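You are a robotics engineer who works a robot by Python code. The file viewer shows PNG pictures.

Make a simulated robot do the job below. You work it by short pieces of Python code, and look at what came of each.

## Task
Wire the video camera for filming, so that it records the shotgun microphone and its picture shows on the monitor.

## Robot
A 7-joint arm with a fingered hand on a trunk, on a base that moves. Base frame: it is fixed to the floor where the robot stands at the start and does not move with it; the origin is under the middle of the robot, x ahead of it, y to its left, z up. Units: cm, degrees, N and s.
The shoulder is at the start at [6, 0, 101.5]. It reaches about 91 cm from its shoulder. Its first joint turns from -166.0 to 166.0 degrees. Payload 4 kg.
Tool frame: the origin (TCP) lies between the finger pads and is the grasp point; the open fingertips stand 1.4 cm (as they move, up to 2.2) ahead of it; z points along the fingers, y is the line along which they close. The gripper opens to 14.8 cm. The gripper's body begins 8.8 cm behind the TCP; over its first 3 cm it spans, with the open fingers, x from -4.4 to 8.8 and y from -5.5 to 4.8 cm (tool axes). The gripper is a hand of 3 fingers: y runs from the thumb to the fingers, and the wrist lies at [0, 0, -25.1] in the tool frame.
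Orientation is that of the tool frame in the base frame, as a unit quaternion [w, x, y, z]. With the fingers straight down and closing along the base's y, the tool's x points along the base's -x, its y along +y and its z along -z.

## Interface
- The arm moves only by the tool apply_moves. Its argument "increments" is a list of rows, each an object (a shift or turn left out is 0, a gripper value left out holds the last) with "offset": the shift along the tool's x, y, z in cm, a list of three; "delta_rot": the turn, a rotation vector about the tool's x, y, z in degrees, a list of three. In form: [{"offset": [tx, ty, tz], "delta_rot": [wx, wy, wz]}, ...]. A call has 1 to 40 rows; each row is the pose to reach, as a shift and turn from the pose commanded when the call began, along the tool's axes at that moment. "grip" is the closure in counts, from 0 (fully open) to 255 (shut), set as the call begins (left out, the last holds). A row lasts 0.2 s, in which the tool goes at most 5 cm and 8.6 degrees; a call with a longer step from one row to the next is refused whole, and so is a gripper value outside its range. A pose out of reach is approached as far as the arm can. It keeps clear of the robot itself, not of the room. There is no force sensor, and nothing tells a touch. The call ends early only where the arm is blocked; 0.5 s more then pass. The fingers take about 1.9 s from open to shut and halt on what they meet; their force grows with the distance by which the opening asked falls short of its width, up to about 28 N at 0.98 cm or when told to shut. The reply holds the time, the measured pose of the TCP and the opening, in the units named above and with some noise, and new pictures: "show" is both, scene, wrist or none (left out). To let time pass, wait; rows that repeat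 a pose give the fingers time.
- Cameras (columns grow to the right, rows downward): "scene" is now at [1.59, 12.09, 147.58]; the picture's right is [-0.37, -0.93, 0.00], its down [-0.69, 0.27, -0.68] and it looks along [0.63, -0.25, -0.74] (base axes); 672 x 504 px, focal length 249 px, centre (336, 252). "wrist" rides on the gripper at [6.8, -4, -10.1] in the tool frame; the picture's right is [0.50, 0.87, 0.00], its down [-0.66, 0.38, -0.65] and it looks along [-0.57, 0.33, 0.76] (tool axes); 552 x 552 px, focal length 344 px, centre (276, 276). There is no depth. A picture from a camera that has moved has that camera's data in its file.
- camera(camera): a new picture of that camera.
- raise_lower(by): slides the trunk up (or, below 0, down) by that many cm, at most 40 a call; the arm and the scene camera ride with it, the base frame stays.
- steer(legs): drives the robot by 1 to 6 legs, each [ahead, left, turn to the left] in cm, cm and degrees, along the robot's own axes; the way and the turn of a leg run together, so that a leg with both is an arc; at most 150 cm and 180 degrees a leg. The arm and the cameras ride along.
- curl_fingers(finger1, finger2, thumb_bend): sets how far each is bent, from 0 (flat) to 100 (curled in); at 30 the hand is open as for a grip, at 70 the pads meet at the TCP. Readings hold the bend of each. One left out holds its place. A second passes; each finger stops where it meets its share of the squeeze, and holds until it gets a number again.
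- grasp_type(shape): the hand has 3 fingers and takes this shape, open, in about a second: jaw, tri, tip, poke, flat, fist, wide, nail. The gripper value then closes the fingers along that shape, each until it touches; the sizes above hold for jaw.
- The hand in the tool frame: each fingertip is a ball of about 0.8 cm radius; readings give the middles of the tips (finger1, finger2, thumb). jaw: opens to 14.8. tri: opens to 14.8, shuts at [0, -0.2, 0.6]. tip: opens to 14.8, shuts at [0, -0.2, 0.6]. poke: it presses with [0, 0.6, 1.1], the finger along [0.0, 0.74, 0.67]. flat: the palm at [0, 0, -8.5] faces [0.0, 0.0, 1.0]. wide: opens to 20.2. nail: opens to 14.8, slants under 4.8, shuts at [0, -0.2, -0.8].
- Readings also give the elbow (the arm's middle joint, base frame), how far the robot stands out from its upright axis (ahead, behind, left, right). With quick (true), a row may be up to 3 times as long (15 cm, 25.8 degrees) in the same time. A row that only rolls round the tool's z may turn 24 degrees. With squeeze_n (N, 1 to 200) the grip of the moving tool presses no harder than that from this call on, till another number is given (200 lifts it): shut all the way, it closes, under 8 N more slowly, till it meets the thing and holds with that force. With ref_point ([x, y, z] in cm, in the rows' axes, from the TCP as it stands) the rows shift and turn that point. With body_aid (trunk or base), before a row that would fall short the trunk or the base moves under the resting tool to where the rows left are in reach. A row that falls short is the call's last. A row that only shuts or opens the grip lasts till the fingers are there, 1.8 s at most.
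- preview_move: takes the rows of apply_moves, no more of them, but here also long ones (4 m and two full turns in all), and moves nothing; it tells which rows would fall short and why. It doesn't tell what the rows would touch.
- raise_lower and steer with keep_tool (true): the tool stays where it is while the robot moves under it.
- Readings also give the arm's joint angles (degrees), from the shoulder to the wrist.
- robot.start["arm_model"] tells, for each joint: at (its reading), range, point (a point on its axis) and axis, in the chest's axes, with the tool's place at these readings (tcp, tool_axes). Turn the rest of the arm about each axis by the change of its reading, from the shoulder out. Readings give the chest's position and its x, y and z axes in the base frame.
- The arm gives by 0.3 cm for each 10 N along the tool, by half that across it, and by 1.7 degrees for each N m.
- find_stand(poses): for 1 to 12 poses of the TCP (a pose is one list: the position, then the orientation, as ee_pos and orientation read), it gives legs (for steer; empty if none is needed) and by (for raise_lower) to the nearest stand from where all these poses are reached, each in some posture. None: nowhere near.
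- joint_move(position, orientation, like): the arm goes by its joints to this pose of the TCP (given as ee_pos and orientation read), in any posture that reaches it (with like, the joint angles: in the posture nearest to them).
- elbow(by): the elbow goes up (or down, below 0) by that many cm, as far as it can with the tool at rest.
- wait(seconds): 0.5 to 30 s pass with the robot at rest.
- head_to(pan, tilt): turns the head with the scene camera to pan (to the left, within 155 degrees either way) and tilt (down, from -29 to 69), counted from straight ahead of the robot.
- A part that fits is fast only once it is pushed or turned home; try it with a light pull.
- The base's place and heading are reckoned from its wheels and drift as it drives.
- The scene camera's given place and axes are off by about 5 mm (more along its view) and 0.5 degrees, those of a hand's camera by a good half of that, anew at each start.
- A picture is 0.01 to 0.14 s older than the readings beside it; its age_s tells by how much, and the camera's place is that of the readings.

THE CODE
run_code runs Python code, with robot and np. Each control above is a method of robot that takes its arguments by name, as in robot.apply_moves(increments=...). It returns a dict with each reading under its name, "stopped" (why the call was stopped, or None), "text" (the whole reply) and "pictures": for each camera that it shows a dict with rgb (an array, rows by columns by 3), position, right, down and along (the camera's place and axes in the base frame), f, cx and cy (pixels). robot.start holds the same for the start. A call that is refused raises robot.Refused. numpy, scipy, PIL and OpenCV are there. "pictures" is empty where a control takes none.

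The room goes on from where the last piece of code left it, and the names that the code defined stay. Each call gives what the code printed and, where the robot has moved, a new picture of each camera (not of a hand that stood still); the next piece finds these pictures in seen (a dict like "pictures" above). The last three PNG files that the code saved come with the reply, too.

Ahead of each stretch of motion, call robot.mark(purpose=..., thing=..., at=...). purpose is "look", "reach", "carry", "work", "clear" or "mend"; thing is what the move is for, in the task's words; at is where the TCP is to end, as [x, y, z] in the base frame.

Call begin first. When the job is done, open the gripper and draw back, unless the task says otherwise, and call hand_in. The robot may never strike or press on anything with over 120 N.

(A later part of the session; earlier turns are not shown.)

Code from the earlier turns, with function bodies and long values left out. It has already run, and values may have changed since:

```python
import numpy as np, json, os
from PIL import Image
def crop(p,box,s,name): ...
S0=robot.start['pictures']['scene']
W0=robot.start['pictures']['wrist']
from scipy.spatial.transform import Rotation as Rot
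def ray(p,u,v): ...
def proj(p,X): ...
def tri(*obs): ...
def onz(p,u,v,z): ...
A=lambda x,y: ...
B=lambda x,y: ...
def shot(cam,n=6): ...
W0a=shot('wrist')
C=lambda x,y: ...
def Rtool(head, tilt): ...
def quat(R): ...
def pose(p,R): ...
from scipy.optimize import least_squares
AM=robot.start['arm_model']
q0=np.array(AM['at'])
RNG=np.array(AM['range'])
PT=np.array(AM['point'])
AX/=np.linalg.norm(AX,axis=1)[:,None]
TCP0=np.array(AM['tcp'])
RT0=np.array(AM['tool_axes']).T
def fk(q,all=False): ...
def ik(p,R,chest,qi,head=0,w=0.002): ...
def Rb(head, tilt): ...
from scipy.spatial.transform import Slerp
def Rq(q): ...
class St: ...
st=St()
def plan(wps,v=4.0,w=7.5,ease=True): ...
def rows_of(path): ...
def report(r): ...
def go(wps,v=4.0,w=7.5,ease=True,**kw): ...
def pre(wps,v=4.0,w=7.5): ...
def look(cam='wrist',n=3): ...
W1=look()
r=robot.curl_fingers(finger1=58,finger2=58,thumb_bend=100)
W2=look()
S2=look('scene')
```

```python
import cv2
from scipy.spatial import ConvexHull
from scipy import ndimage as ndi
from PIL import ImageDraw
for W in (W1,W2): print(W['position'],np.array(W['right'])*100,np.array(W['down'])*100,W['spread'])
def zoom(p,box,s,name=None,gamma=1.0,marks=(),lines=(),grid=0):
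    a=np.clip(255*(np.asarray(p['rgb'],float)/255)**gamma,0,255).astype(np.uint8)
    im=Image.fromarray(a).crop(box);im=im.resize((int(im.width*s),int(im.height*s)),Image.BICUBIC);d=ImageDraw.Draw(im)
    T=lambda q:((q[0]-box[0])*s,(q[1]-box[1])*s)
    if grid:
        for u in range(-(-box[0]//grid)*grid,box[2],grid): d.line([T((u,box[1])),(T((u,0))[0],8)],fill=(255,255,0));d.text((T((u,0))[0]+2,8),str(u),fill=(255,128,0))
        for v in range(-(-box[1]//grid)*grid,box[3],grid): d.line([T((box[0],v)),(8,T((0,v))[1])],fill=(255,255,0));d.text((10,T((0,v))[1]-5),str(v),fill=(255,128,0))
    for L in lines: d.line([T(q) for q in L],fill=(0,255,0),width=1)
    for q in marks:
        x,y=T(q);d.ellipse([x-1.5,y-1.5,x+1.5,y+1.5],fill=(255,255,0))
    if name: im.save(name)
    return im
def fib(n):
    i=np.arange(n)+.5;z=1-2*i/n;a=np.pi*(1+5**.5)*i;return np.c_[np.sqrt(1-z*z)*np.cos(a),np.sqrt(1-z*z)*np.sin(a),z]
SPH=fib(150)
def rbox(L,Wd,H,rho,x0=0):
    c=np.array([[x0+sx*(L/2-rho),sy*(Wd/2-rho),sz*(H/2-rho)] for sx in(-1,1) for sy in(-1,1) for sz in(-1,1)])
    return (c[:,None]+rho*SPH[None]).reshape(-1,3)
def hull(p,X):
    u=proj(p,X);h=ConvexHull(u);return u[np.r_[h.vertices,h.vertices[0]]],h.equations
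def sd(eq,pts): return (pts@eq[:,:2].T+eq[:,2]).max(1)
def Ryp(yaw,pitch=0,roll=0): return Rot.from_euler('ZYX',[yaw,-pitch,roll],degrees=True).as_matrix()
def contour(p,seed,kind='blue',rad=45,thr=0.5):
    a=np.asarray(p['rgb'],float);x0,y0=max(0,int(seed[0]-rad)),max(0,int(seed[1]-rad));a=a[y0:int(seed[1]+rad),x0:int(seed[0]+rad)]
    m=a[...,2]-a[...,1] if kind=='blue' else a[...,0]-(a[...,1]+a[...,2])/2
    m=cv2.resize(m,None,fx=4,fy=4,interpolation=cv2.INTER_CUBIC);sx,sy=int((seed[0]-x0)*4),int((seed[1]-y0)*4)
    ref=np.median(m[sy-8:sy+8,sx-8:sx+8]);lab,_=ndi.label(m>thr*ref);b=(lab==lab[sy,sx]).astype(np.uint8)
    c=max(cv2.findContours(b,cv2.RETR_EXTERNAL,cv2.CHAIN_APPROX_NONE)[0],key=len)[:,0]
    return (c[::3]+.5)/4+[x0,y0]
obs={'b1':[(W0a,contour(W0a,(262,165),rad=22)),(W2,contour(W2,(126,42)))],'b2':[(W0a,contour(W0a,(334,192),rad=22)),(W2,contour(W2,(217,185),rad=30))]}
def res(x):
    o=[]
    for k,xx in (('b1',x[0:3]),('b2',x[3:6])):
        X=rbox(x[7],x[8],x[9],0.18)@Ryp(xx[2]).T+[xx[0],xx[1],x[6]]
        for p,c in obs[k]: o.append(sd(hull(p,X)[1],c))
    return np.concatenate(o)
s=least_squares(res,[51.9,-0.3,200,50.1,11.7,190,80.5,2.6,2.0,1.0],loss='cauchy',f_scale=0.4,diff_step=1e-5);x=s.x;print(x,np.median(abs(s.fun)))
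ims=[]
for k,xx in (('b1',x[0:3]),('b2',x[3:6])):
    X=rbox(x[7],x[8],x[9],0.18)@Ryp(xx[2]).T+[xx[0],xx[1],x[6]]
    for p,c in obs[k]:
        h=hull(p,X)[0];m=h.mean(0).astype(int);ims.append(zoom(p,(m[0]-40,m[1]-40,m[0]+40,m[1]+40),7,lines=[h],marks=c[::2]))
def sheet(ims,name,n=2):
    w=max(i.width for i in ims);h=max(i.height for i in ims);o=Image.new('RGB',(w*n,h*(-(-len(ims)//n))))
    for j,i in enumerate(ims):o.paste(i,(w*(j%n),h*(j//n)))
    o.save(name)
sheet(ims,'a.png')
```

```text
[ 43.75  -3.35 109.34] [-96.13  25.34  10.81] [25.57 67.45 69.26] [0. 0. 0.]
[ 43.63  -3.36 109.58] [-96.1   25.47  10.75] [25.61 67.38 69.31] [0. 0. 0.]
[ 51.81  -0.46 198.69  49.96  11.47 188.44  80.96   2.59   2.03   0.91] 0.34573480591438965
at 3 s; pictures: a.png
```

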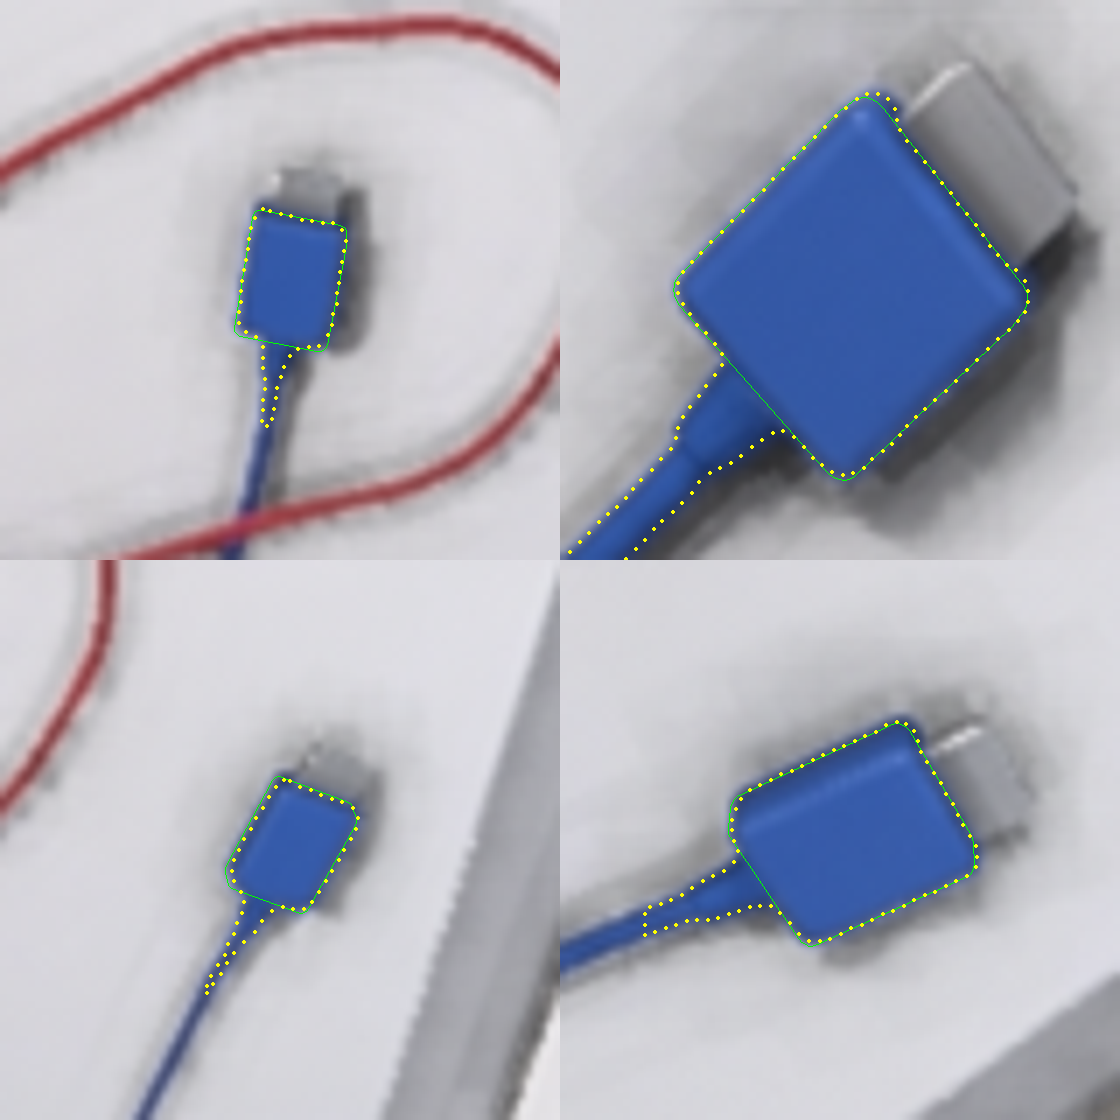

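```python
CAMP=np.array([6.83,-3.95,-10.1]);CR=np.array([0.4997,0.8662,0]);CD=np.array([-0.6551,0.378,-0.6541]);CA=np.array([-0.5666,0.3269,0.7563])
def toolcam(p): return dict(p,position=CAMP,right=CR,down=CD,along=CA)
T2=toolcam(W2)
for nm,(u,v) in {'DIP':(399,197),'PIP':(483,246)}.items():
    o,d=ray(T2,u,v);n=np.array([.5,-.866,0]);X=o+d*(0.85-o@n)/(d@n)-0.85*n;print(nm,X,np.hypot(X[0],X[1]))
print([proj(T2,t) for t in st.r['fingertips']])
PIN_B=np.array([0,1.04,0.45])
def tcp_for(pinch,R,pin): return np.array(pinch)-R@pin
hd=188.4;Rg=Rb(hd,20);dirv=np.array([np.cos(np.radians(hd)),np.sin(np.radians(hd)),0])
pinch=np.array([49.96,11.47,81.35])-0.3*dirv
g=tcp_for(pinch,Rg,PIN_B);print(g)
pre([(g+[0,0,5],Rg),(g,Rg)])
```

```text
DIP [ 4.01  2.32 -0.98] 4.6308740391609495
PIP [ 4.86  2.8  -4.09] 5.60988571947406
[array([354.23, 211.59]), array([275.31, 306.52]), array([352.03, 362.84])]
[51.38 11.68 81.42]
every row is in reach
fingertips at the last pose, as now bent (base frame): [[50.2, 8.6, 81.4], [49.4, 14.2, 81.4], [50.1, 11.4, 85.7]]
at 3 s; pictures: scene, wrist
```

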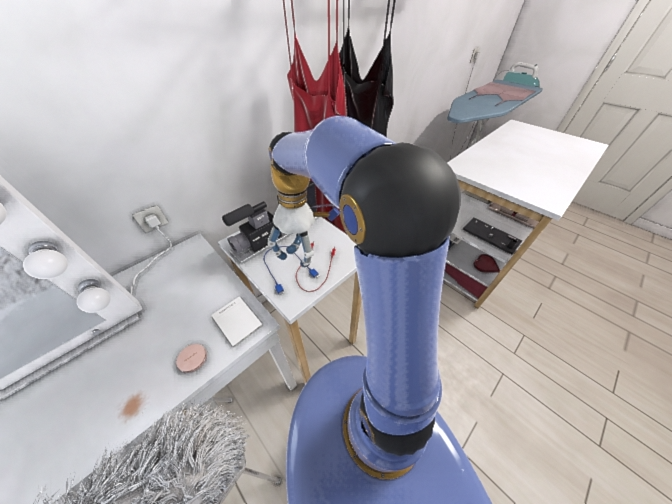

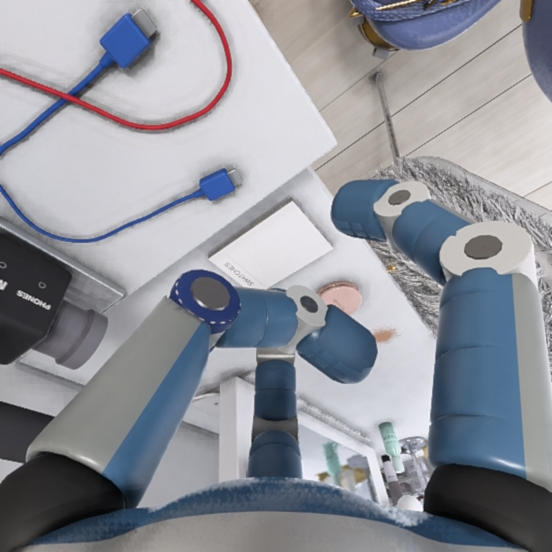

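```python
r=go([(g+[0,0,4.5],Rg)])
W3=look()
print(st.R.T@(W3['position']-st.p), st.R.T@W3['right']*100,st.R.T@W3['down']*100,st.R.T@W3['along']*100)
X=rbox(2.59,2.03,0.91,0.18)@Ryp(188.44).T+[49.96,11.47,80.96]
h=hull(W3,X)[0];m=h.mean(0).astype(int);zoom(W3,(m[0]-70,m[1]-70,m[0]+70,m[1]+70),7,'a.png',lines=[h],grid=10)
```

```text
t 5.8 stopped None ee [51.38, 11.7, 85.61] err [ 0.    0.02 -0.31] rot err [-0.01  0.25  0.08]
  q [-5.4, 44.7, 13.1, 77.8, -6.6, 78.6, -169.6] bend [57.0, 57.0, 100.0] tips [[2.8, 1.57, 0.61], [-2.8, 1.57, 0.65], [-0.06, 2.81, -3.85]] chest [-0.07, 0.09, 101.6]
[ 6.77 -4.05 -9.96] [50.05 86.57 -0.4 ] [-65.67  37.66 -65.34] [-56.41  32.96  75.71]
at 6 s; pictures: scene, wrist, a.png
```

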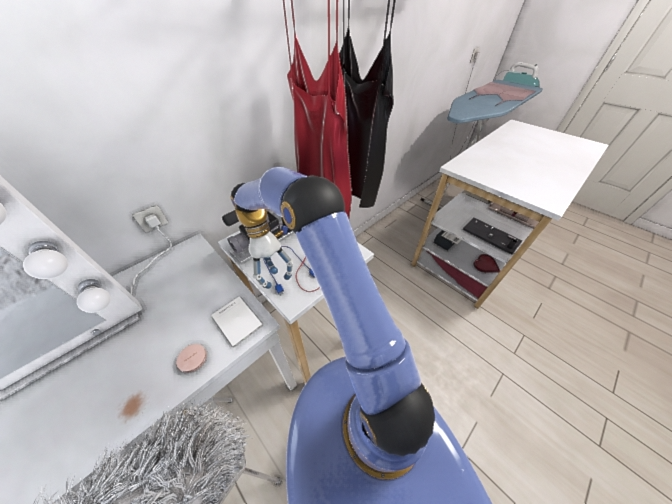

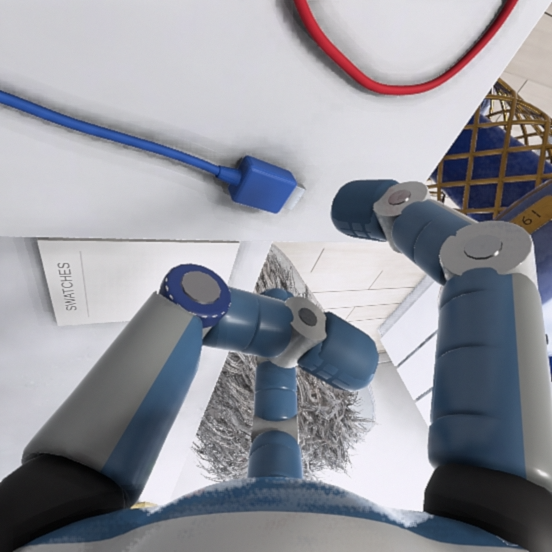

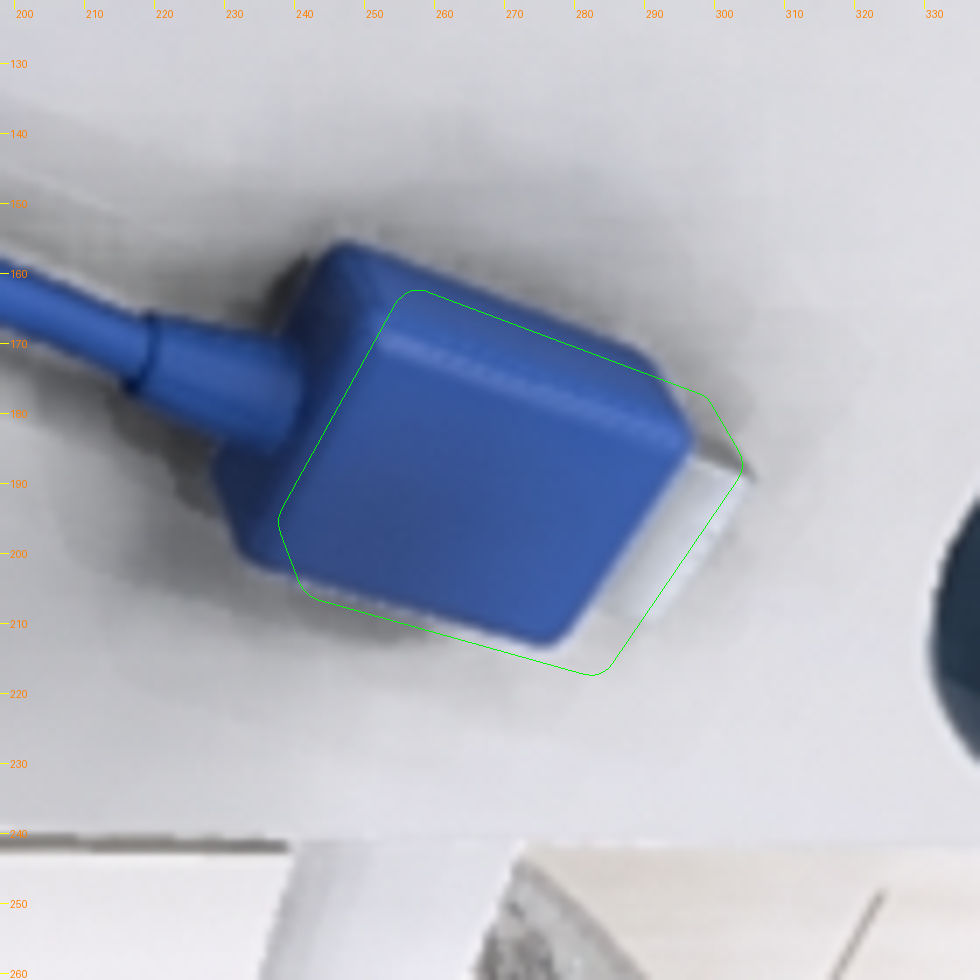

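```python
def fkw(r):
    a,b=fk(np.array(r['joint angles']));return a+np.array(r['chest position']),b
for W in (W1,W2,W3):
    Rc=np.array([W['right'],W['down'],W['along']]).T;Rt=Rc@np.array([CR,CD,CA])
    print('cmd',W['cp'],'ee',W['r']['ee_pos'],'fk',fkw(W['r'])[0],'from cam',W['position']-Rt@CAMP)
def adj(p,m,e=np.zeros(6)):
    # m: mount error (camera axes), e: error of this view
    Rc=np.array([p['right'],p['down'],p['along']]).T
    u,_,vt=np.linalg.svd(Rc);Rc=u@vt
    Rn=Rc@Rot.from_rotvec(np.radians(m[3:]+e[3:])).as_matrix()
    return dict(p,position=p['position']+Rc@(m[:3]+e[:3]),right=Rn[:,0],down=Rn[:,1],along=Rn[:,2])
def clean(p,c,X,tol=1.0):
    return c[np.abs(sd(hull(p,X)[1],c))<tol]
views=[W0a,W2,W3]
obs={'b1':[(0,contour(W0a,(262,165),rad=22)),(1,contour(W2,(126,42)))],'b2':[(0,contour(W0a,(334,192),rad=22)),(1,contour(W2,(217,185),rad=30)),(2,contour(W3,(265,188),rad=42))]}
def res(x):
    o=[];V=[adj(v,x[11:17],x[17+6*i:23+6*i]) for i,v in enumerate(views)]
    for k,xx in (('b1',x[0:3]),('b2',x[3:6])):
        X=rbox(x[7],x[8],x[9],x[10])@Ryp(xx[2]).T+[xx[0],xx[1],x[6]]
        for i,c in obs[k]:
            d=sd(hull(V[i],X)[1],c);o.append(np.arctan(d/0.7)*0.7/0.3*np.sqrt(20/len(c)))
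    o.append(x[11:17]/[.2,.2,.3,.3,.3,.3]);o.append(x[17:]/0.1)
    return np.concatenate(o)
x0=np.r_[51.85,-0.4,198.7,50.1,11.47,188.4,80.6,2.6,2.05,1.05,0.18,np.zeros(24)]
s=least_squares(res,x0);x=s.x;print(x[:11],x[11:17],x[17:].reshape(-1,6),sep='\n');cov=np.linalg.inv(s.jac.T@s.jac);print(np.sqrt(np.diag(cov))[:17])
V=[adj(v,x[11:17],x[17+6*i:23+6*i]) for i,v in enumerate(views)];ims=[]
for k,xx in (('b1',x[0:3]),('b2',x[3:6])):
    X=rbox(x[7],x[8],x[9],x[10])@Ryp(xx[2]).T+[xx[0],xx[1],x[6]]
    for i,c in obs[k]:
        h=hull(V[i],X)[0];m=h.mean(0).astype(int);ims.append(zoom(V[i],(m[0]-40,m[1]-40,m[0]+40,m[1]+40),6,lines=[h],marks=c[::2]))
sheet(ims,'a.png',3)
xb=x.copy()
```

```text
cmd [ 45.   5. 100.] ee [45.01, 5.01, 99.88] fk [ 44.9    5.1  100.02] from cam [44.89  5.1  99.77]
cmd [ 45.   5. 100.] ee [45.01, 5.01, 99.88] fk [44.84  5.11 99.99] from cam [ 44.79   5.09 100.02]
cmd [51.38 11.68 85.92] ee [51.38, 11.7, 85.61] fk [51.23 11.74 85.8 ] from cam [51.38 11.71 85.75]
[ 52.13  -0.4  198.68  50.27  11.64 188.14  80.7    2.62   2.03   1.09   0.25]
[-0.08  0.02  0.09 -0.1  -0.08 -0.07]
[[ 0.04  0.   -0.    0.    0.03 -0.  ]
 [-0.08  0.01 -0.05 -0.01 -0.05 -0.  ]
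 [ 0.02 -0.01  0.06  0.    0.01 -0.  ]]
[0.16 0.15 0.57 0.15 0.13 0.5  0.27 0.02 0.02 0.04 0.03 0.15 0.19 0.22 0.21 0.22 0.27]
at 6 s; pictures: a.png
```

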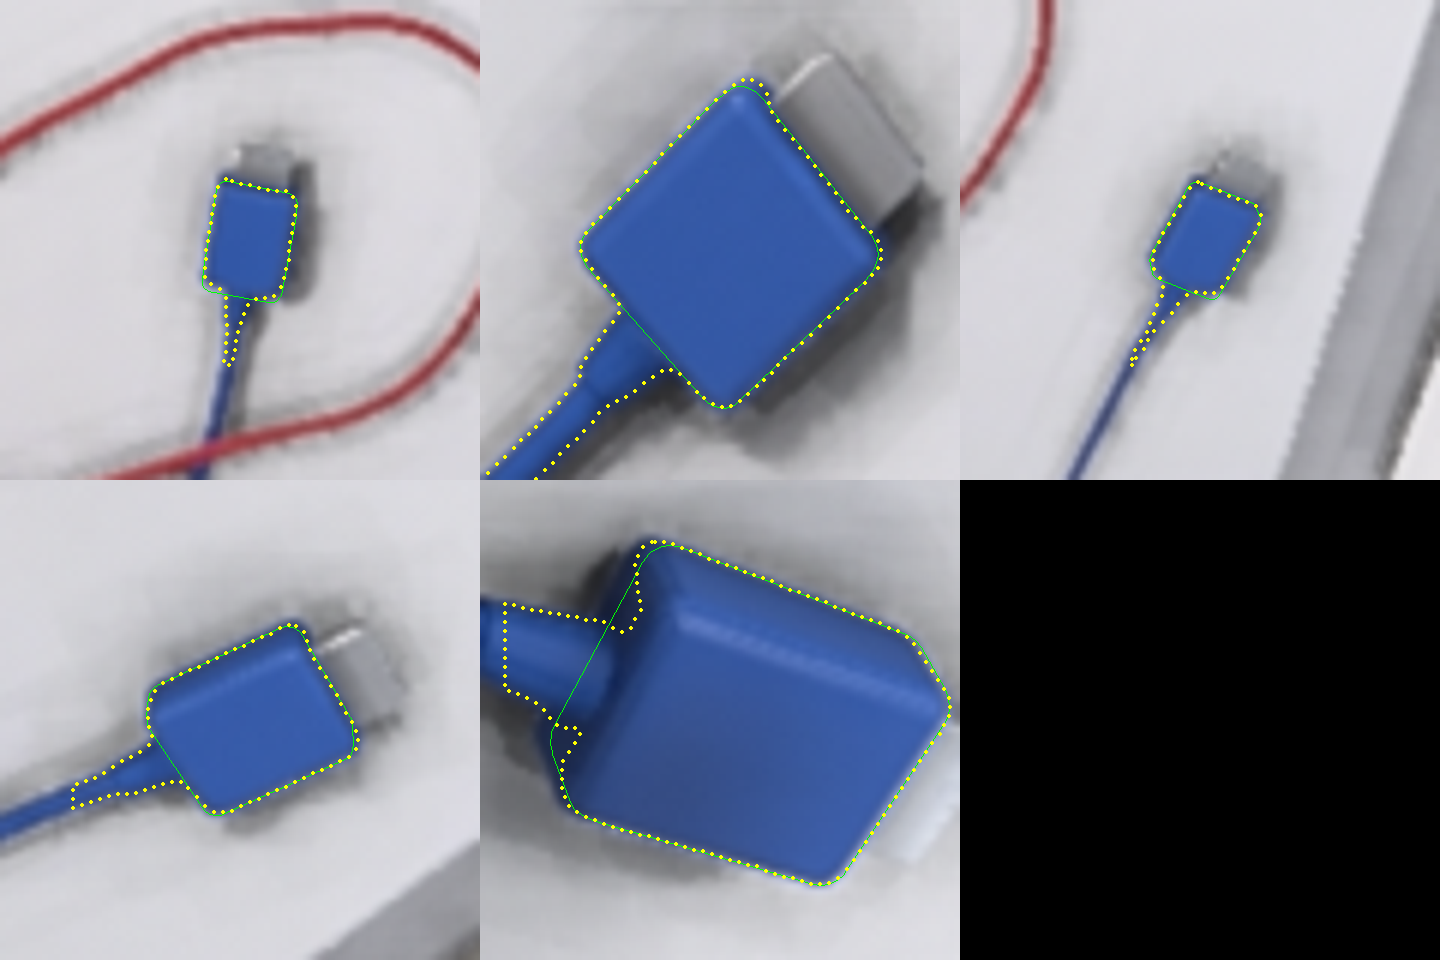

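```python
MNT=xb[11:17].copy()
def dv(h): return np.array([np.cos(np.radians(h)),np.sin(np.radians(h)),0])
hd=188.2;Rg=Rb(hd,20)
g=tcp_for(np.array([50.27,11.64,81.2])-0.3*dv(hd),Rg,PIN_B);print(g)
r=go([(g,Rg)],v=1.8)
W4=look();V4=adj(W4,MNT)
X=rbox(2.62,2.03,1.09,0.25)@Ryp(188.14).T+[50.27,11.64,80.7]
zoom(V4,(220,150,420,350),5,'a.png',lines=[hull(V4,X)[0]],grid=20)
```

```text
[51.69 11.84 81.27]
t 7.1 stopped None ee [51.72, 11.78, 81.02] err [ 0.03 -0.06 -0.25] rot err [-0.19  0.41  0.23]
  q [-3.0, 50.0, 17.2, 77.9, -10.7, 74.2, -167.0] bend [57.0, 57.0, 100.0] tips [[2.8, 1.57, 0.61], [-2.8, 1.57, 0.65], [-0.06, 2.81, -3.85]] chest [-0.02, -0.04, 101.55]
at 7 s; pictures: scene, wrist, a.png
```

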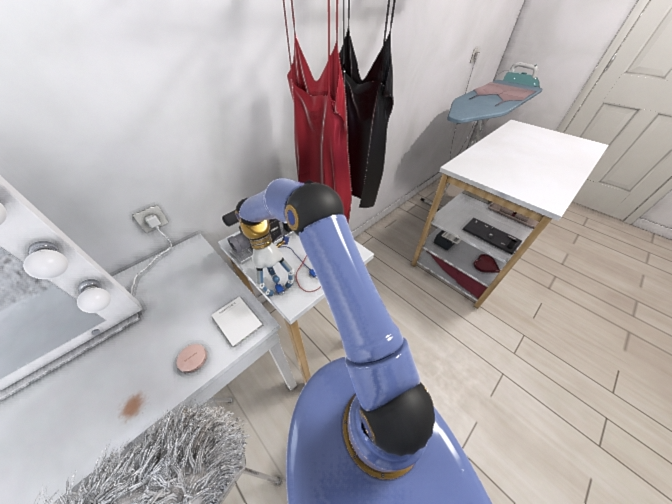

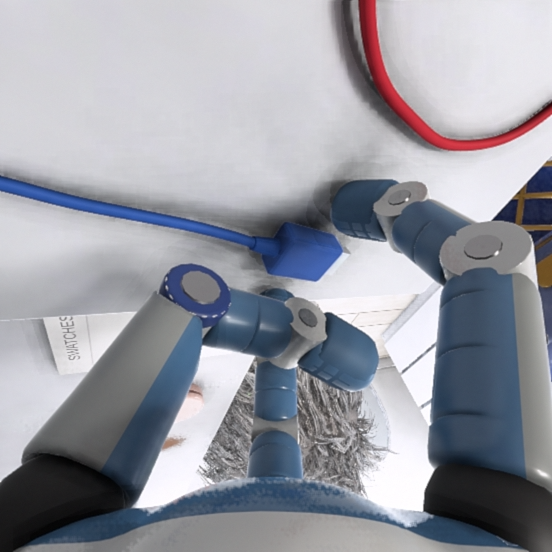

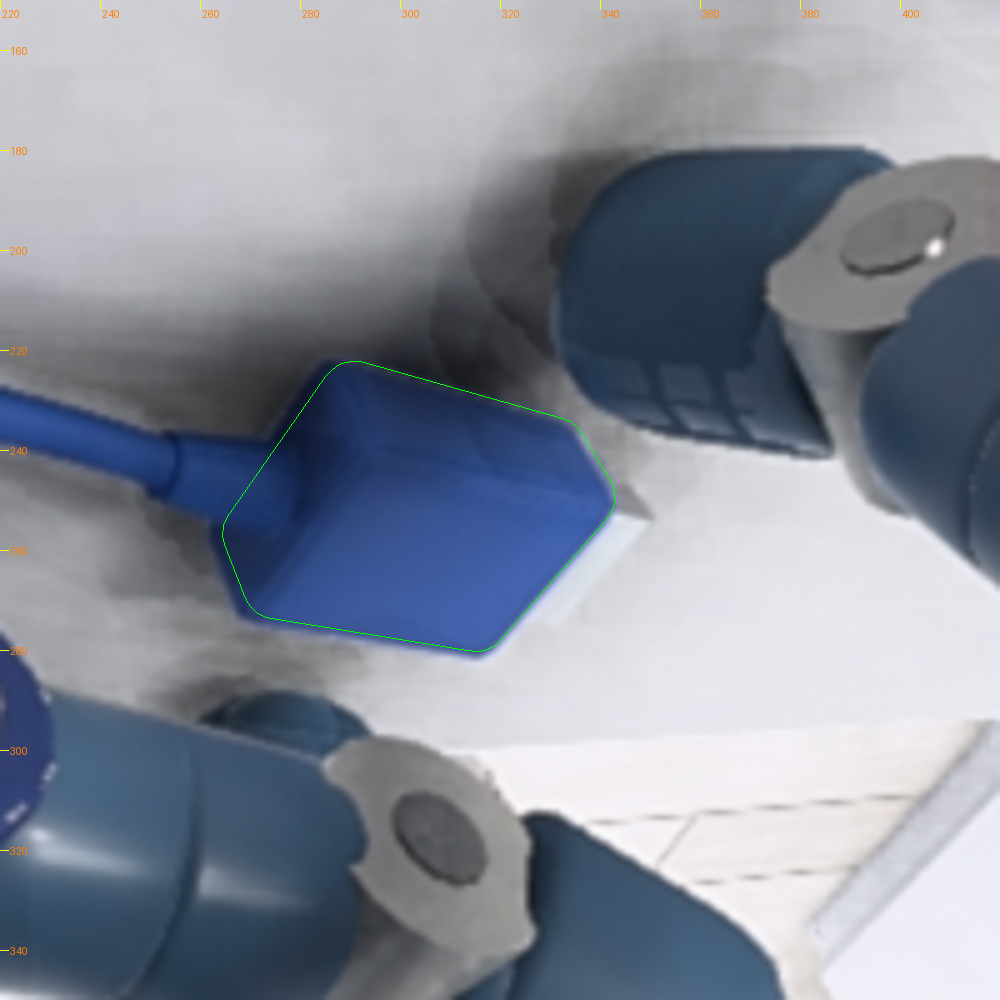

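```python
r=robot.curl_fingers(finger1=70,finger2=70);report(r)
W5=look();V5=adj(W5,MNT)
zoom(V5,(220,150,420,350),5,'a.png',gamma=0.8,lines=[hull(V5,X)[0]],grid=20)
print(r['text'])
```

```text
t 8.2 stopped None ee [51.68, 11.97, 81.68] err [-0.01  0.13  0.41] rot err [-0.12  0.49  0.21]
  q [-3.1, 49.8, 17.3, 77.3, -10.5, 75.2, -167.1] bend [61.0, 61.0, 100.0] tips [[1.72, 0.95, 1.09], [-1.83, 0.97, 1.23], [-0.06, 2.81, -3.85]] chest [-0.09, -0.02, 101.52]
time: 8.2
ee_pos: [51.68, 11.97, 81.68]
orientation: [0.135, 0.745, -0.643, -0.116]
gripper_width: 4.1
shape: fingers
bend: [61.0, 61.0, 100.0]
fingertips: [[1.72, 0.95, 1.09], [-1.83, 0.97, 1.23], [-0.06, 2.81, -3.85]]
joint angles: [-3.1, 49.8, 17.3, 77.3, -10.5, 75.2, -167.1]
elbow: [33.97, 2.57, 120.65]
trunk travel left (down, up): [-45.0, 14.0]
robot x, y, heading: [0.18, 0.37, -0.1]
stands out: [66.2, 28.5, 31.2, 26.1]
chest position: [-0.09, -0.02, 101.52]
chest axes: [[1.0, 0.0, 0.001], [0.0, 1.0, 0.0001], [-0.001, -0.0001, 1.0]]
head pan, tilt: [-21.7, 47.5]
at 8 s; pictures: scene, wrist, a.png
```

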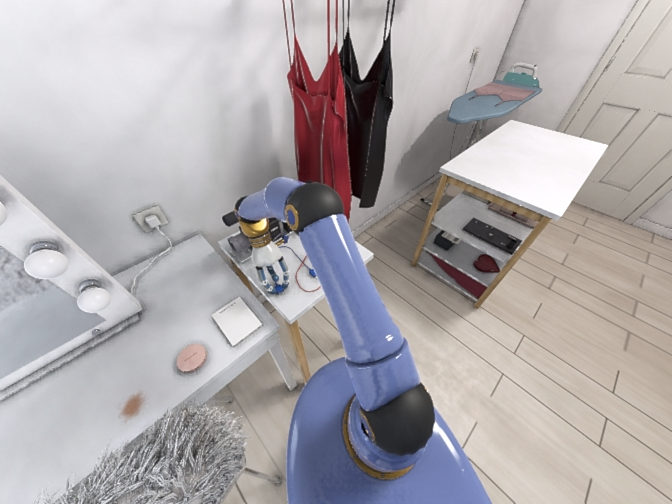

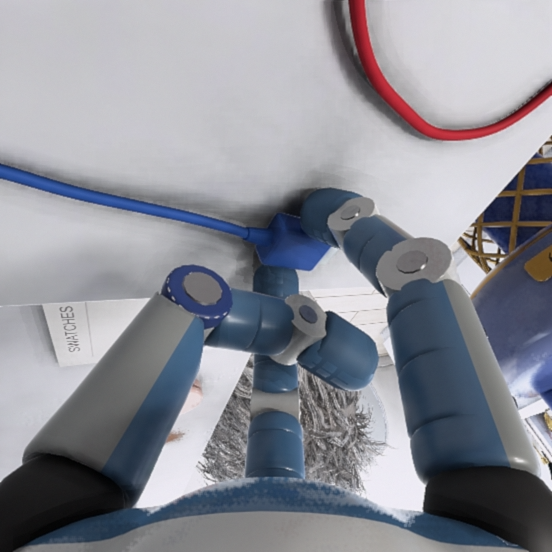

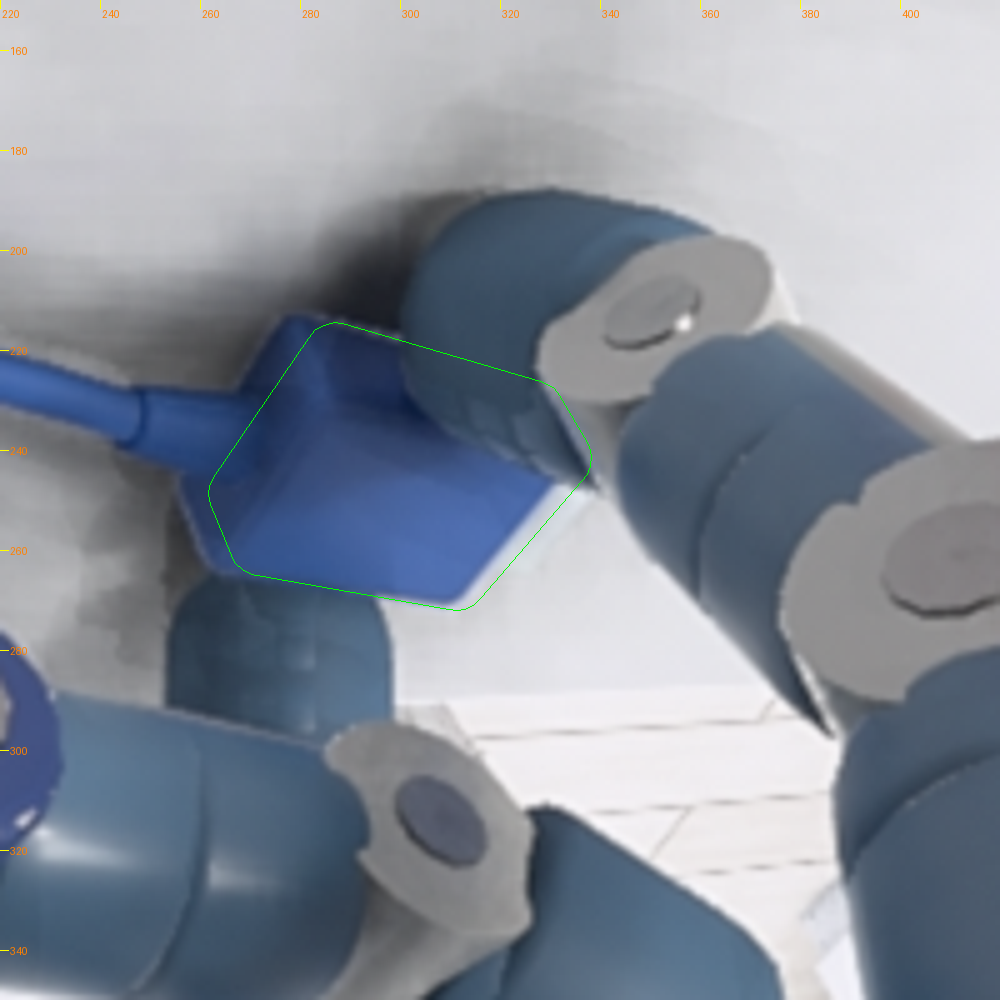

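```python
robot.mark(purpose='carry',thing='video cable plug',at=[66.5,5.5,84.3])
r=go([(g+[0,0,4.5],Rg)],v=1.5)
W6=look();V6=adj(W6,MNT)
zoom(V6,(220,170,380,310),7,'a.png',gamma=0.8,grid=10)
```

```text
t 9.4 stopped None ee [51.85, 11.65, 85.83] err [ 0.16 -0.19  0.06] rot err [-0.05  0.26  0.04]
  q [-2.4, 46.1, 18.2, 76.1, -10.0, 79.8, -167.3] bend [64.0, 63.0, 100.0] tips [[1.62, 0.08, 1.03], [-1.72, 0.06, 1.12], [-0.06, 2.81, -3.85]] chest [-0.01, -0.02, 101.45]
at 9 s; pictures: scene, wrist, a.png
```

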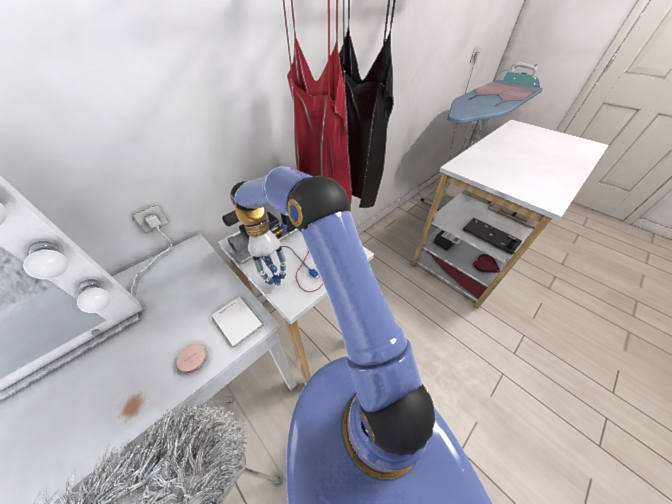

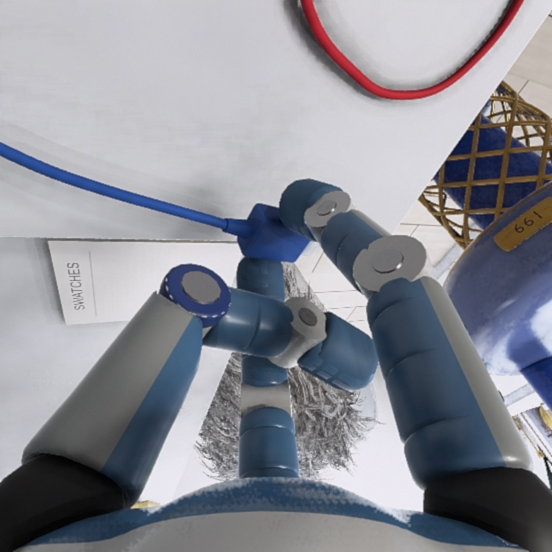

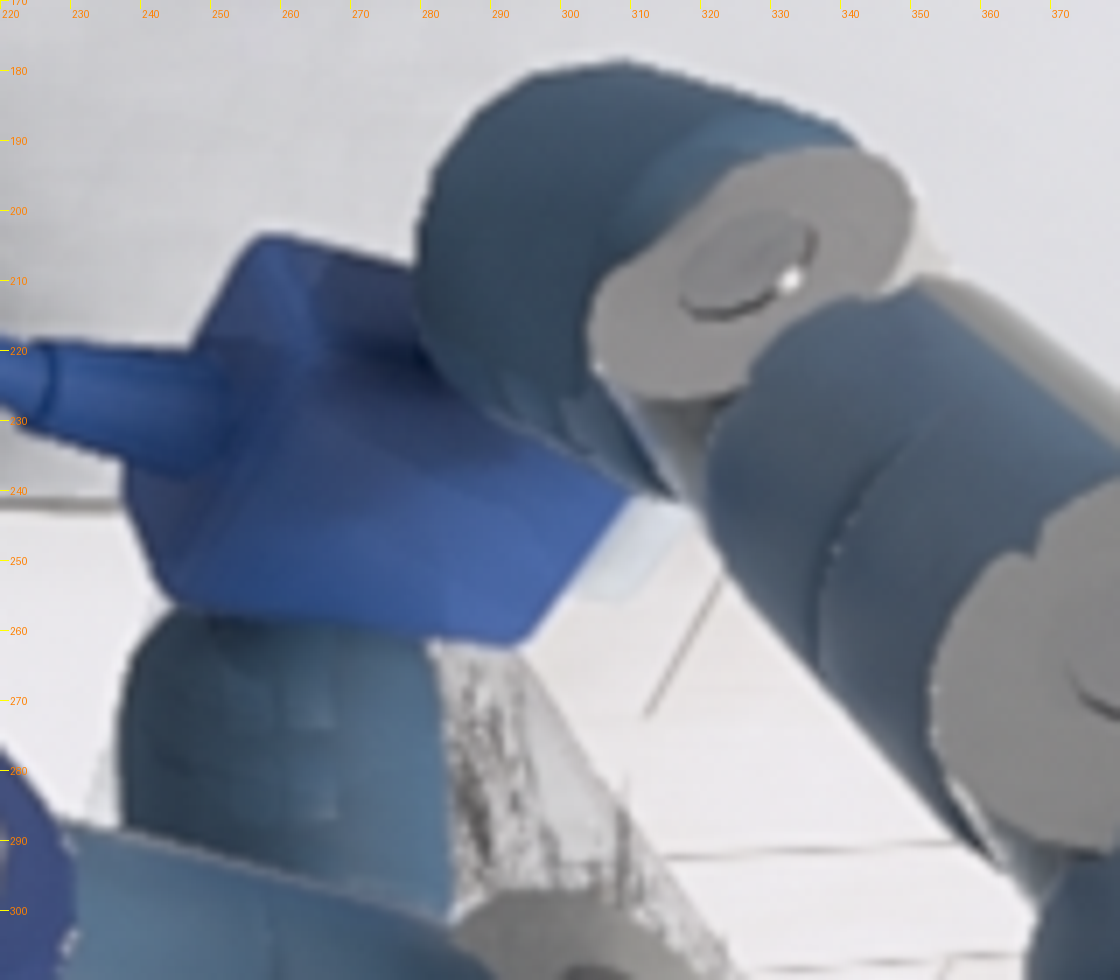

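```python
from matplotlib.path import Path as MPath
def cone(x0,r0,x1,r1,n=36):
    a=np.linspace(0,2*np.pi,n,endpoint=False);return np.r_[np.c_[np.full(n,x0),r0*np.cos(a),r0*np.sin(a)],np.c_[np.full(n,x1),r1*np.cos(a),r1*np.sin(a)]]
def hdmi(d):
    L,Wd,H,rho,Ln,Wn,Hn,Lr,r1,r2=d
    return [rbox(L,Wd,H,rho),rbox(Ln+0.1,Wn,Hn,0.05,L/2+Ln/2-0.05),cone(-L/2,r1,-L/2-Lr,r2)]
def edges(p,parts,excl=(),rng=2.5,step=1.5,ming=6,use=None,front=()):
    img=np.asarray(p['rgb'],float);H=[hull(p,X) for X in parts];out=[]
    for j,(h,eq) in enumerate(H):
        if use is not None and j not in use: out.append(np.zeros((0,2)));continue
        s=np.r_[0,np.cumsum(np.linalg.norm(np.diff(h,axis=0),axis=1))];t=np.arange(0,s[-1],step)
        f=lambda t:np.c_[np.interp(t%s[-1],s,h[:,0]),np.interp(t%s[-1],s,h[:,1])]
        P=f(t);Tn=f(t+.7)-f(t-.7);Tn/=np.linalg.norm(Tn,axis=1)[:,None];N=np.c_[Tn[:,1],-Tn[:,0]]
        ok=np.ones(len(P),bool)
        for k,(_,e2) in enumerate(H):
            if k!=j and not (j,k) in front: ok&=sd(e2,P)>1.5
        for E in excl: ok&=~MPath(E).contains_points(P)
        o=np.arange(-rng-.5,rng+.51,0.25);pts=[]
        for a,n,tn in zip(P[ok],N[ok],Tn[ok]):
            pr=0
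            for dt in(-1,0,1):
                q=a+dt*tn+o[:,None]*n-0.5
                pr=pr+np.stack([ndi.map_coordinates(img[...,c],[q[:,1],q[:,0]],order=1) for c in range(3)],1)/3
            gq=np.linalg.norm(pr[4:]-pr[:-4],axis=1);oo=o[2:-2];i=gq.argmax()
            if gq[i]<ming or i in(0,len(gq)-1): continue
            w=np.clip(gq-0.6*gq[i],0,None)*(abs(oo-oo[i])<1.3);pts.append(a+n*(w@oo)/w.sum())
        out.append(np.array(pts).reshape(-1,2))
    return out
def eres(p,parts,E,sig=0.3):
    d=np.concatenate([sd(hull(p,X)[1],e) for X,e in zip(parts,E) if len(e)]);return np.arctan(d/0.6)*0.6/sig*0.5
def place(parts,c,R): return [X@R.T+c for X in parts]
def show(p,parts,E=None,s=7,pad=15,gamma=0.8,box=None):
    hs=[hull(p,X)[0] for X in parts];a=np.concatenate(hs)
    if box is None: box=tuple(int(v) for v in np.r_[a.min(0)-pad,a.max(0)+pad])
    return zoom(p,box,s,gamma=gamma,lines=hs,marks=np.concatenate(E) if E is not None else ())
DB=np.array([2.7,2.05,1.1,0.18,0.85,1.39,0.45,0.85,0.36,0.24])
views=[W2,W3,W4];items=[(0,0),(0,1),(1,1),(2,1)]
x=np.r_[52.13,-0.4,198.7,0,50.3,11.64,188.1,0,80.68,DB,MNT,xb[23:35],np.zeros(6)]
def build(x):
    V=[adj(v,x[19:25],x[25+6*i:31+6*i]) for i,v in enumerate(views)];pl=hdmi(x[9:19])
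    PP=[place(pl,np.array([x[4*k],x[4*k+1],x[8]]),Ryp(x[4*k+2],x[4*k+3])) for k in(0,1)];return V,PP
for it in range(4):
    V,PP=build(x);E=[edges(V[i],PP[k],rng=3 if it<2 else 1.8) for i,k in items]
    def res(x):
        V,PP=build(x)
        return np.concatenate([eres(V[i],PP[k],e) for (i,k),e in zip(items,E)]+[x[19:25]/[.2,.2,.3,.3,.3,.3],x[25:]/0.1,(x[9:19]-DB)/0.15,x[[3,7]]/2,[(x[8]-x[11]/2-80.12)/0.12]])
    s=least_squares(res,x,max_nfev=12);x=s.x
print(x[:9],x[9:19],x[19:25],x[25:].reshape(-1,6),sep='\n');print(np.sqrt(np.diag(np.linalg.inv(s.jac.T@s.jac)))[:25])
V,PP=build(x);sheet([show(V[i],PP[k],e,s=5.5) for (i,k),e in zip(items,E)],'a.png');xb2=x.copy()
```

```text
Traceback (most recent call last):
  File "code15", line 1, in <module>
    from matplotlib.path import Path as MPath
ModuleNotFoundError: No module named 'matplotlib'
at 9 s; pictures: none, as the robot has not moved
```

```python
def inpoly(E,P):
    E=np.array(E,np.float32);return np.array([cv2.pointPolygonTest(E,(float(a),float(b)),False)>=0 for a,b in P])
def cone(x0,r0,x1,r1,n=36):
    a=np.linspace(0,2*np.pi,n,endpoint=False);return np.r_[np.c_[np.full(n,x0),r0*np.cos(a),r0*np.sin(a)],np.c_[np.full(n,x1),r1*np.cos(a),r1*np.sin(a)]]
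def hdmi(d):
    L,Wd,H,rho,Ln,Wn,Hn,Lr,r1,r2=d
    return [rbox(L,Wd,H,rho),rbox(Ln+0.1,Wn,Hn,0.05,L/2+Ln/2-0.05),cone(-L/2,r1,-L/2-Lr,r2)]
def edges(p,parts,excl=(),rng=2.5,step=1.5,ming=6,use=None,front=()):
    img=np.asarray(p['rgb'],float);H=[hull(p,X) for X in parts];out=[]
    for j,(h,eq) in enumerate(H):
        if use is not None and j not in use: out.append(np.zeros((0,2)));continue
        s=np.r_[0,np.cumsum(np.linalg.norm(np.diff(h,axis=0),axis=1))];t=np.arange(0,s[-1],step)
        f=lambda t:np.c_[np.interp(t%s[-1],s,h[:,0]),np.interp(t%s[-1],s,h[:,1])]
        P=f(t);Tn=f(t+.7)-f(t-.7);Tn/=np.linalg.norm(Tn,axis=1)[:,None];N=np.c_[Tn[:,1],-Tn[:,0]]
        ok=np.ones(len(P),bool)
        for k,(_,e2) in enumerate(H):
            if k!=j and not (j,k) in front: ok&=sd(e2,P)>1.5
        for E in excl: ok&=~inpoly(E,P)
        o=np.arange(-rng-.5,rng+.51,0.25);pts=[]
        for a,n,tn in zip(P[ok],N[ok],Tn[ok]):
            pr=0
            for dt in(-1,0,1):
                q=a+dt*tn+o[:,None]*n-0.5
                pr=pr+np.stack([ndi.map_coordinates(img[...,c],[q[:,1],q[:,0]],order=1) for c in range(3)],1)/3
            gq=np.linalg.norm(pr[4:]-pr[:-4],axis=1);oo=o[2:-2];i=gq.argmax()
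            if gq[i]<ming or i in(0,len(gq)-1): continue
            w=np.clip(gq-0.6*gq[i],0,None)*(abs(oo-oo[i])<1.3);pts.append(a+n*(w@oo)/w.sum())
        out.append(np.array(pts).reshape(-1,2))
    return out
def eres(p,parts,E,sig=0.3):
    d=np.concatenate([sd(hull(p,X)[1],e) for X,e in zip(parts,E) if len(e)]);return np.arctan(d/0.6)*0.6/sig*0.5
def place(parts,c,R): return [X@R.T+c for X in parts]
def show(p,parts,E=None,s=7,pad=15,gamma=0.8,box=None):
    hs=[hull(p,X)[0] for X in parts];a=np.concatenate(hs)
    if box is None: box=tuple(int(v) for v in np.r_[a.min(0)-pad,a.max(0)+pad])
    return zoom(p,box,s,gamma=gamma,lines=hs,marks=np.concatenate(E) if E is not None else ())
DB=np.array([2.7,2.05,1.1,0.18,0.85,1.39,0.45,0.85,0.36,0.24])
views=[W2,W3,W4];items=[(0,0),(0,1),(1,1),(2,1)]
x=np.r_[52.13,-0.4,198.7,0,50.3,11.64,188.1,0,80.68,DB,MNT,xb[23:35],np.zeros(6)]
def build(x):
    V=[adj(v,x[19:25],x[25+6*i:31+6*i]) for i,v in enumerate(views)];pl=hdmi(x[9:19])
    PP=[place(pl,np.array([x[4*k],x[4*k+1],x[8]]),Ryp(x[4*k+2],x[4*k+3])) for k in(0,1)];return V,PP
for it in range(4):
    V,PP=build(x);E=[edges(V[i],PP[k],rng=3 if it<2 else 1.8,front=[(0,1)]) for i,k in items]
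    def res(x):
        V,PP=build(x)
        return np.concatenate([eres(V[i],PP[k],e) for (i,k),e in zip(items,E)]+[x[19:25]/[.2,.2,.3,.3,.3,.3],x[25:]/0.1,(x[9:19]-DB)/0.15,x[[3,7]]/2,[(x[8]-x[11]/2-80.12)/0.12]])
    s=least_squares(res,x,max_nfev=12);x=s.x
print(x[:9],x[9:19],x[19:25],x[25:].reshape(-1,6),sep='\n');print(np.sqrt(np.diag(np.linalg.inv(s.jac.T@s.jac)))[:25])
V,PP=build(x);sheet([show(V[i],PP[k],e,s=5.5) for (i,k),e in zip(items,E)],'a.png');xb2=x.copy()
```

```text
[ 51.91  -0.27 198.08  -1.36  50.09  11.79 187.91  -0.47  80.67]
[2.76 2.07 1.18 0.26 0.92 1.34 0.22 0.87 0.37 0.28]
[-0.01  0.15  0.05 -0.1  -0.01  0.07]
[[-0.04 -0.01  0.01 -0.   -0.01  0.  ]
 [ 0.04  0.08 -0.04 -0.03  0.01  0.03]
 [-0.   -0.03  0.03  0.02 -0.   -0.02]]
[0.17 0.17 0.36 1.58 0.16 0.14 0.41 0.49 0.11 0.02 0.02 0.02 0.02 0.02 0.02 0.04 0.02 0.02 0.01 0.15 0.14 0.22 0.23 0.25 0.28]
at 9 s; pictures: a.png
```

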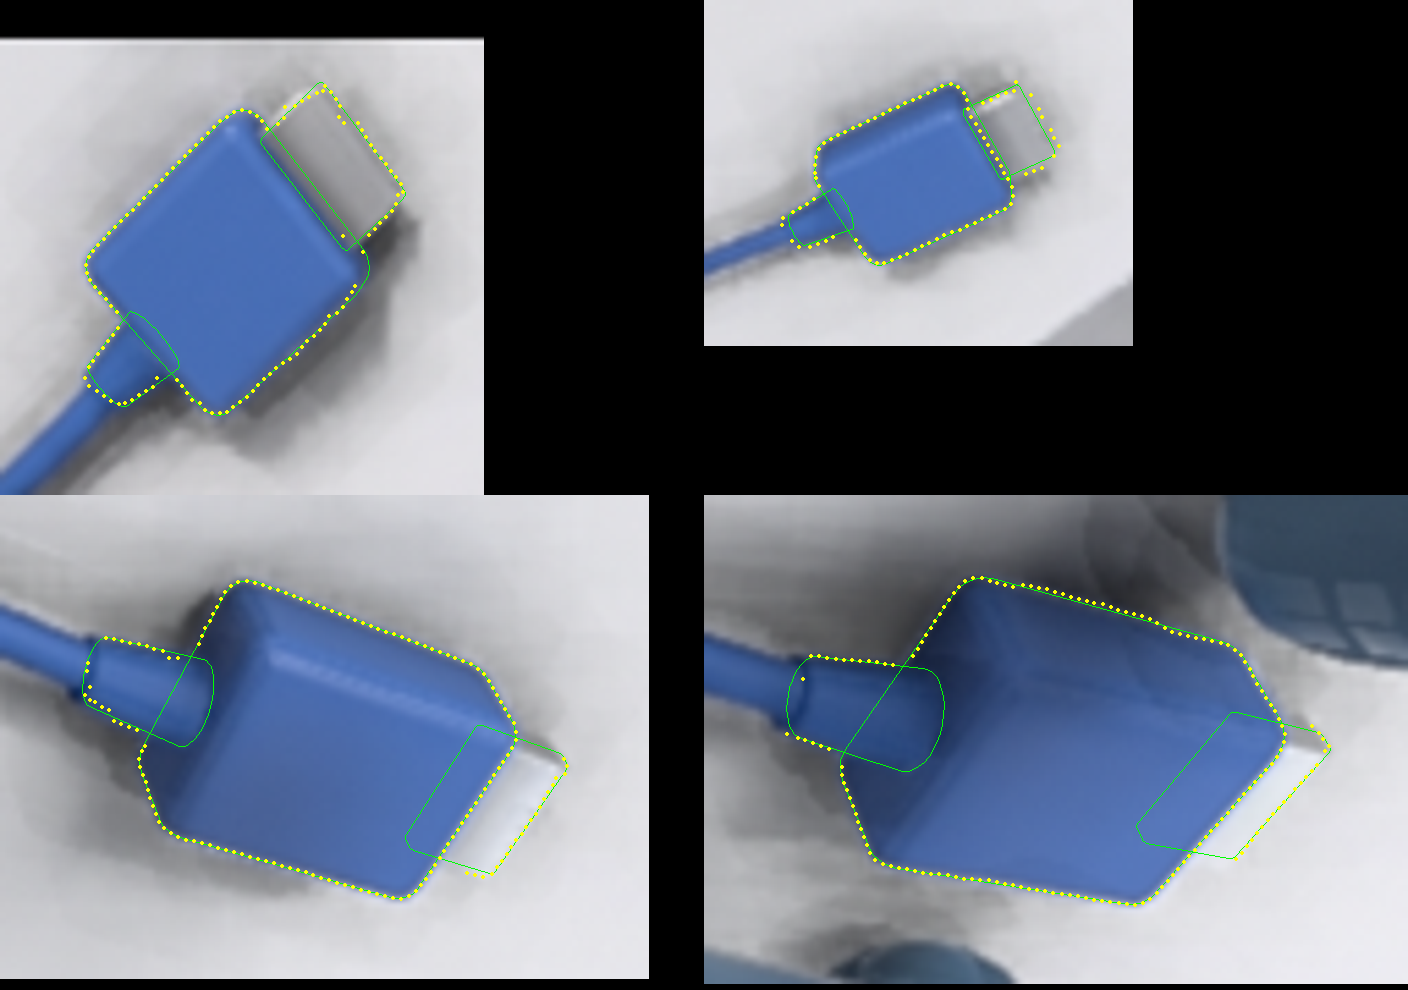

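```python
DB=xb2[9:19].copy();DB[4]=0.9;DB[5]=1.36;DB[6]=0.3;MNT=xb2[19:25].copy();HD=hdmi(DB)
def tcam(p): return adj(toolcam(p),MNT)
# 'level' frame of the hand: x = plug direction, z = up, for a lean of 20 deg
def LV(t=20): return Rb(0,t).T    # level -> tool
def fit_hand(p,model,x0,excl,front=[(0,1)],use=None,its=4,rng0=4,prior=None):
    V=tcam(p);x=np.array(x0,float);x0=x.copy()
    mk=lambda x:place(model,x[:3],LV()@Ryp(*x[3:6]))
    for it in range(its):
        E=edges(V,mk(x),excl,rng=rng0 if it<its-2 else 2,front=front,use=use,ming=4)
        s=least_squares(lambda x:np.r_[eres(V,mk(x),E),(x-x0)/(prior if prior is not None else [1,1,1,20,20,20])],x,max_nfev=25);x=s.x
    print('in hand',x,'+-',np.sqrt(np.diag(np.linalg.inv(s.jac.T@s.jac))))
    return x,show(V,mk(x),E,s=8)
ex=[[(277,175),(277,215),(282,228),(295,237),(309,244),(321,247),(360,247),(360,175)]]
xh,im=fit_hand(W6,HD,[-0.05,0.0,1.35,0,2,0],ex,its=6,rng0=5);im.save('a.png')
print('pinch rel. to plug centre',(LV()@Ryp(*xh[3:])).T@(np.array(st.r['fingertips'][:2])-xh[:3]).T)
```

```text
in hand [-0.3   0.18  1.77  1.95 -1.53 -0.74] +- [0.03 0.01 0.05 0.33 0.43 0.97]
pinch rel. to plug centre [[-0.3  -0.4 ]
 [ 1.92 -1.41]
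 [ 0.68  0.54]]
at 9 s; pictures: a.png
```

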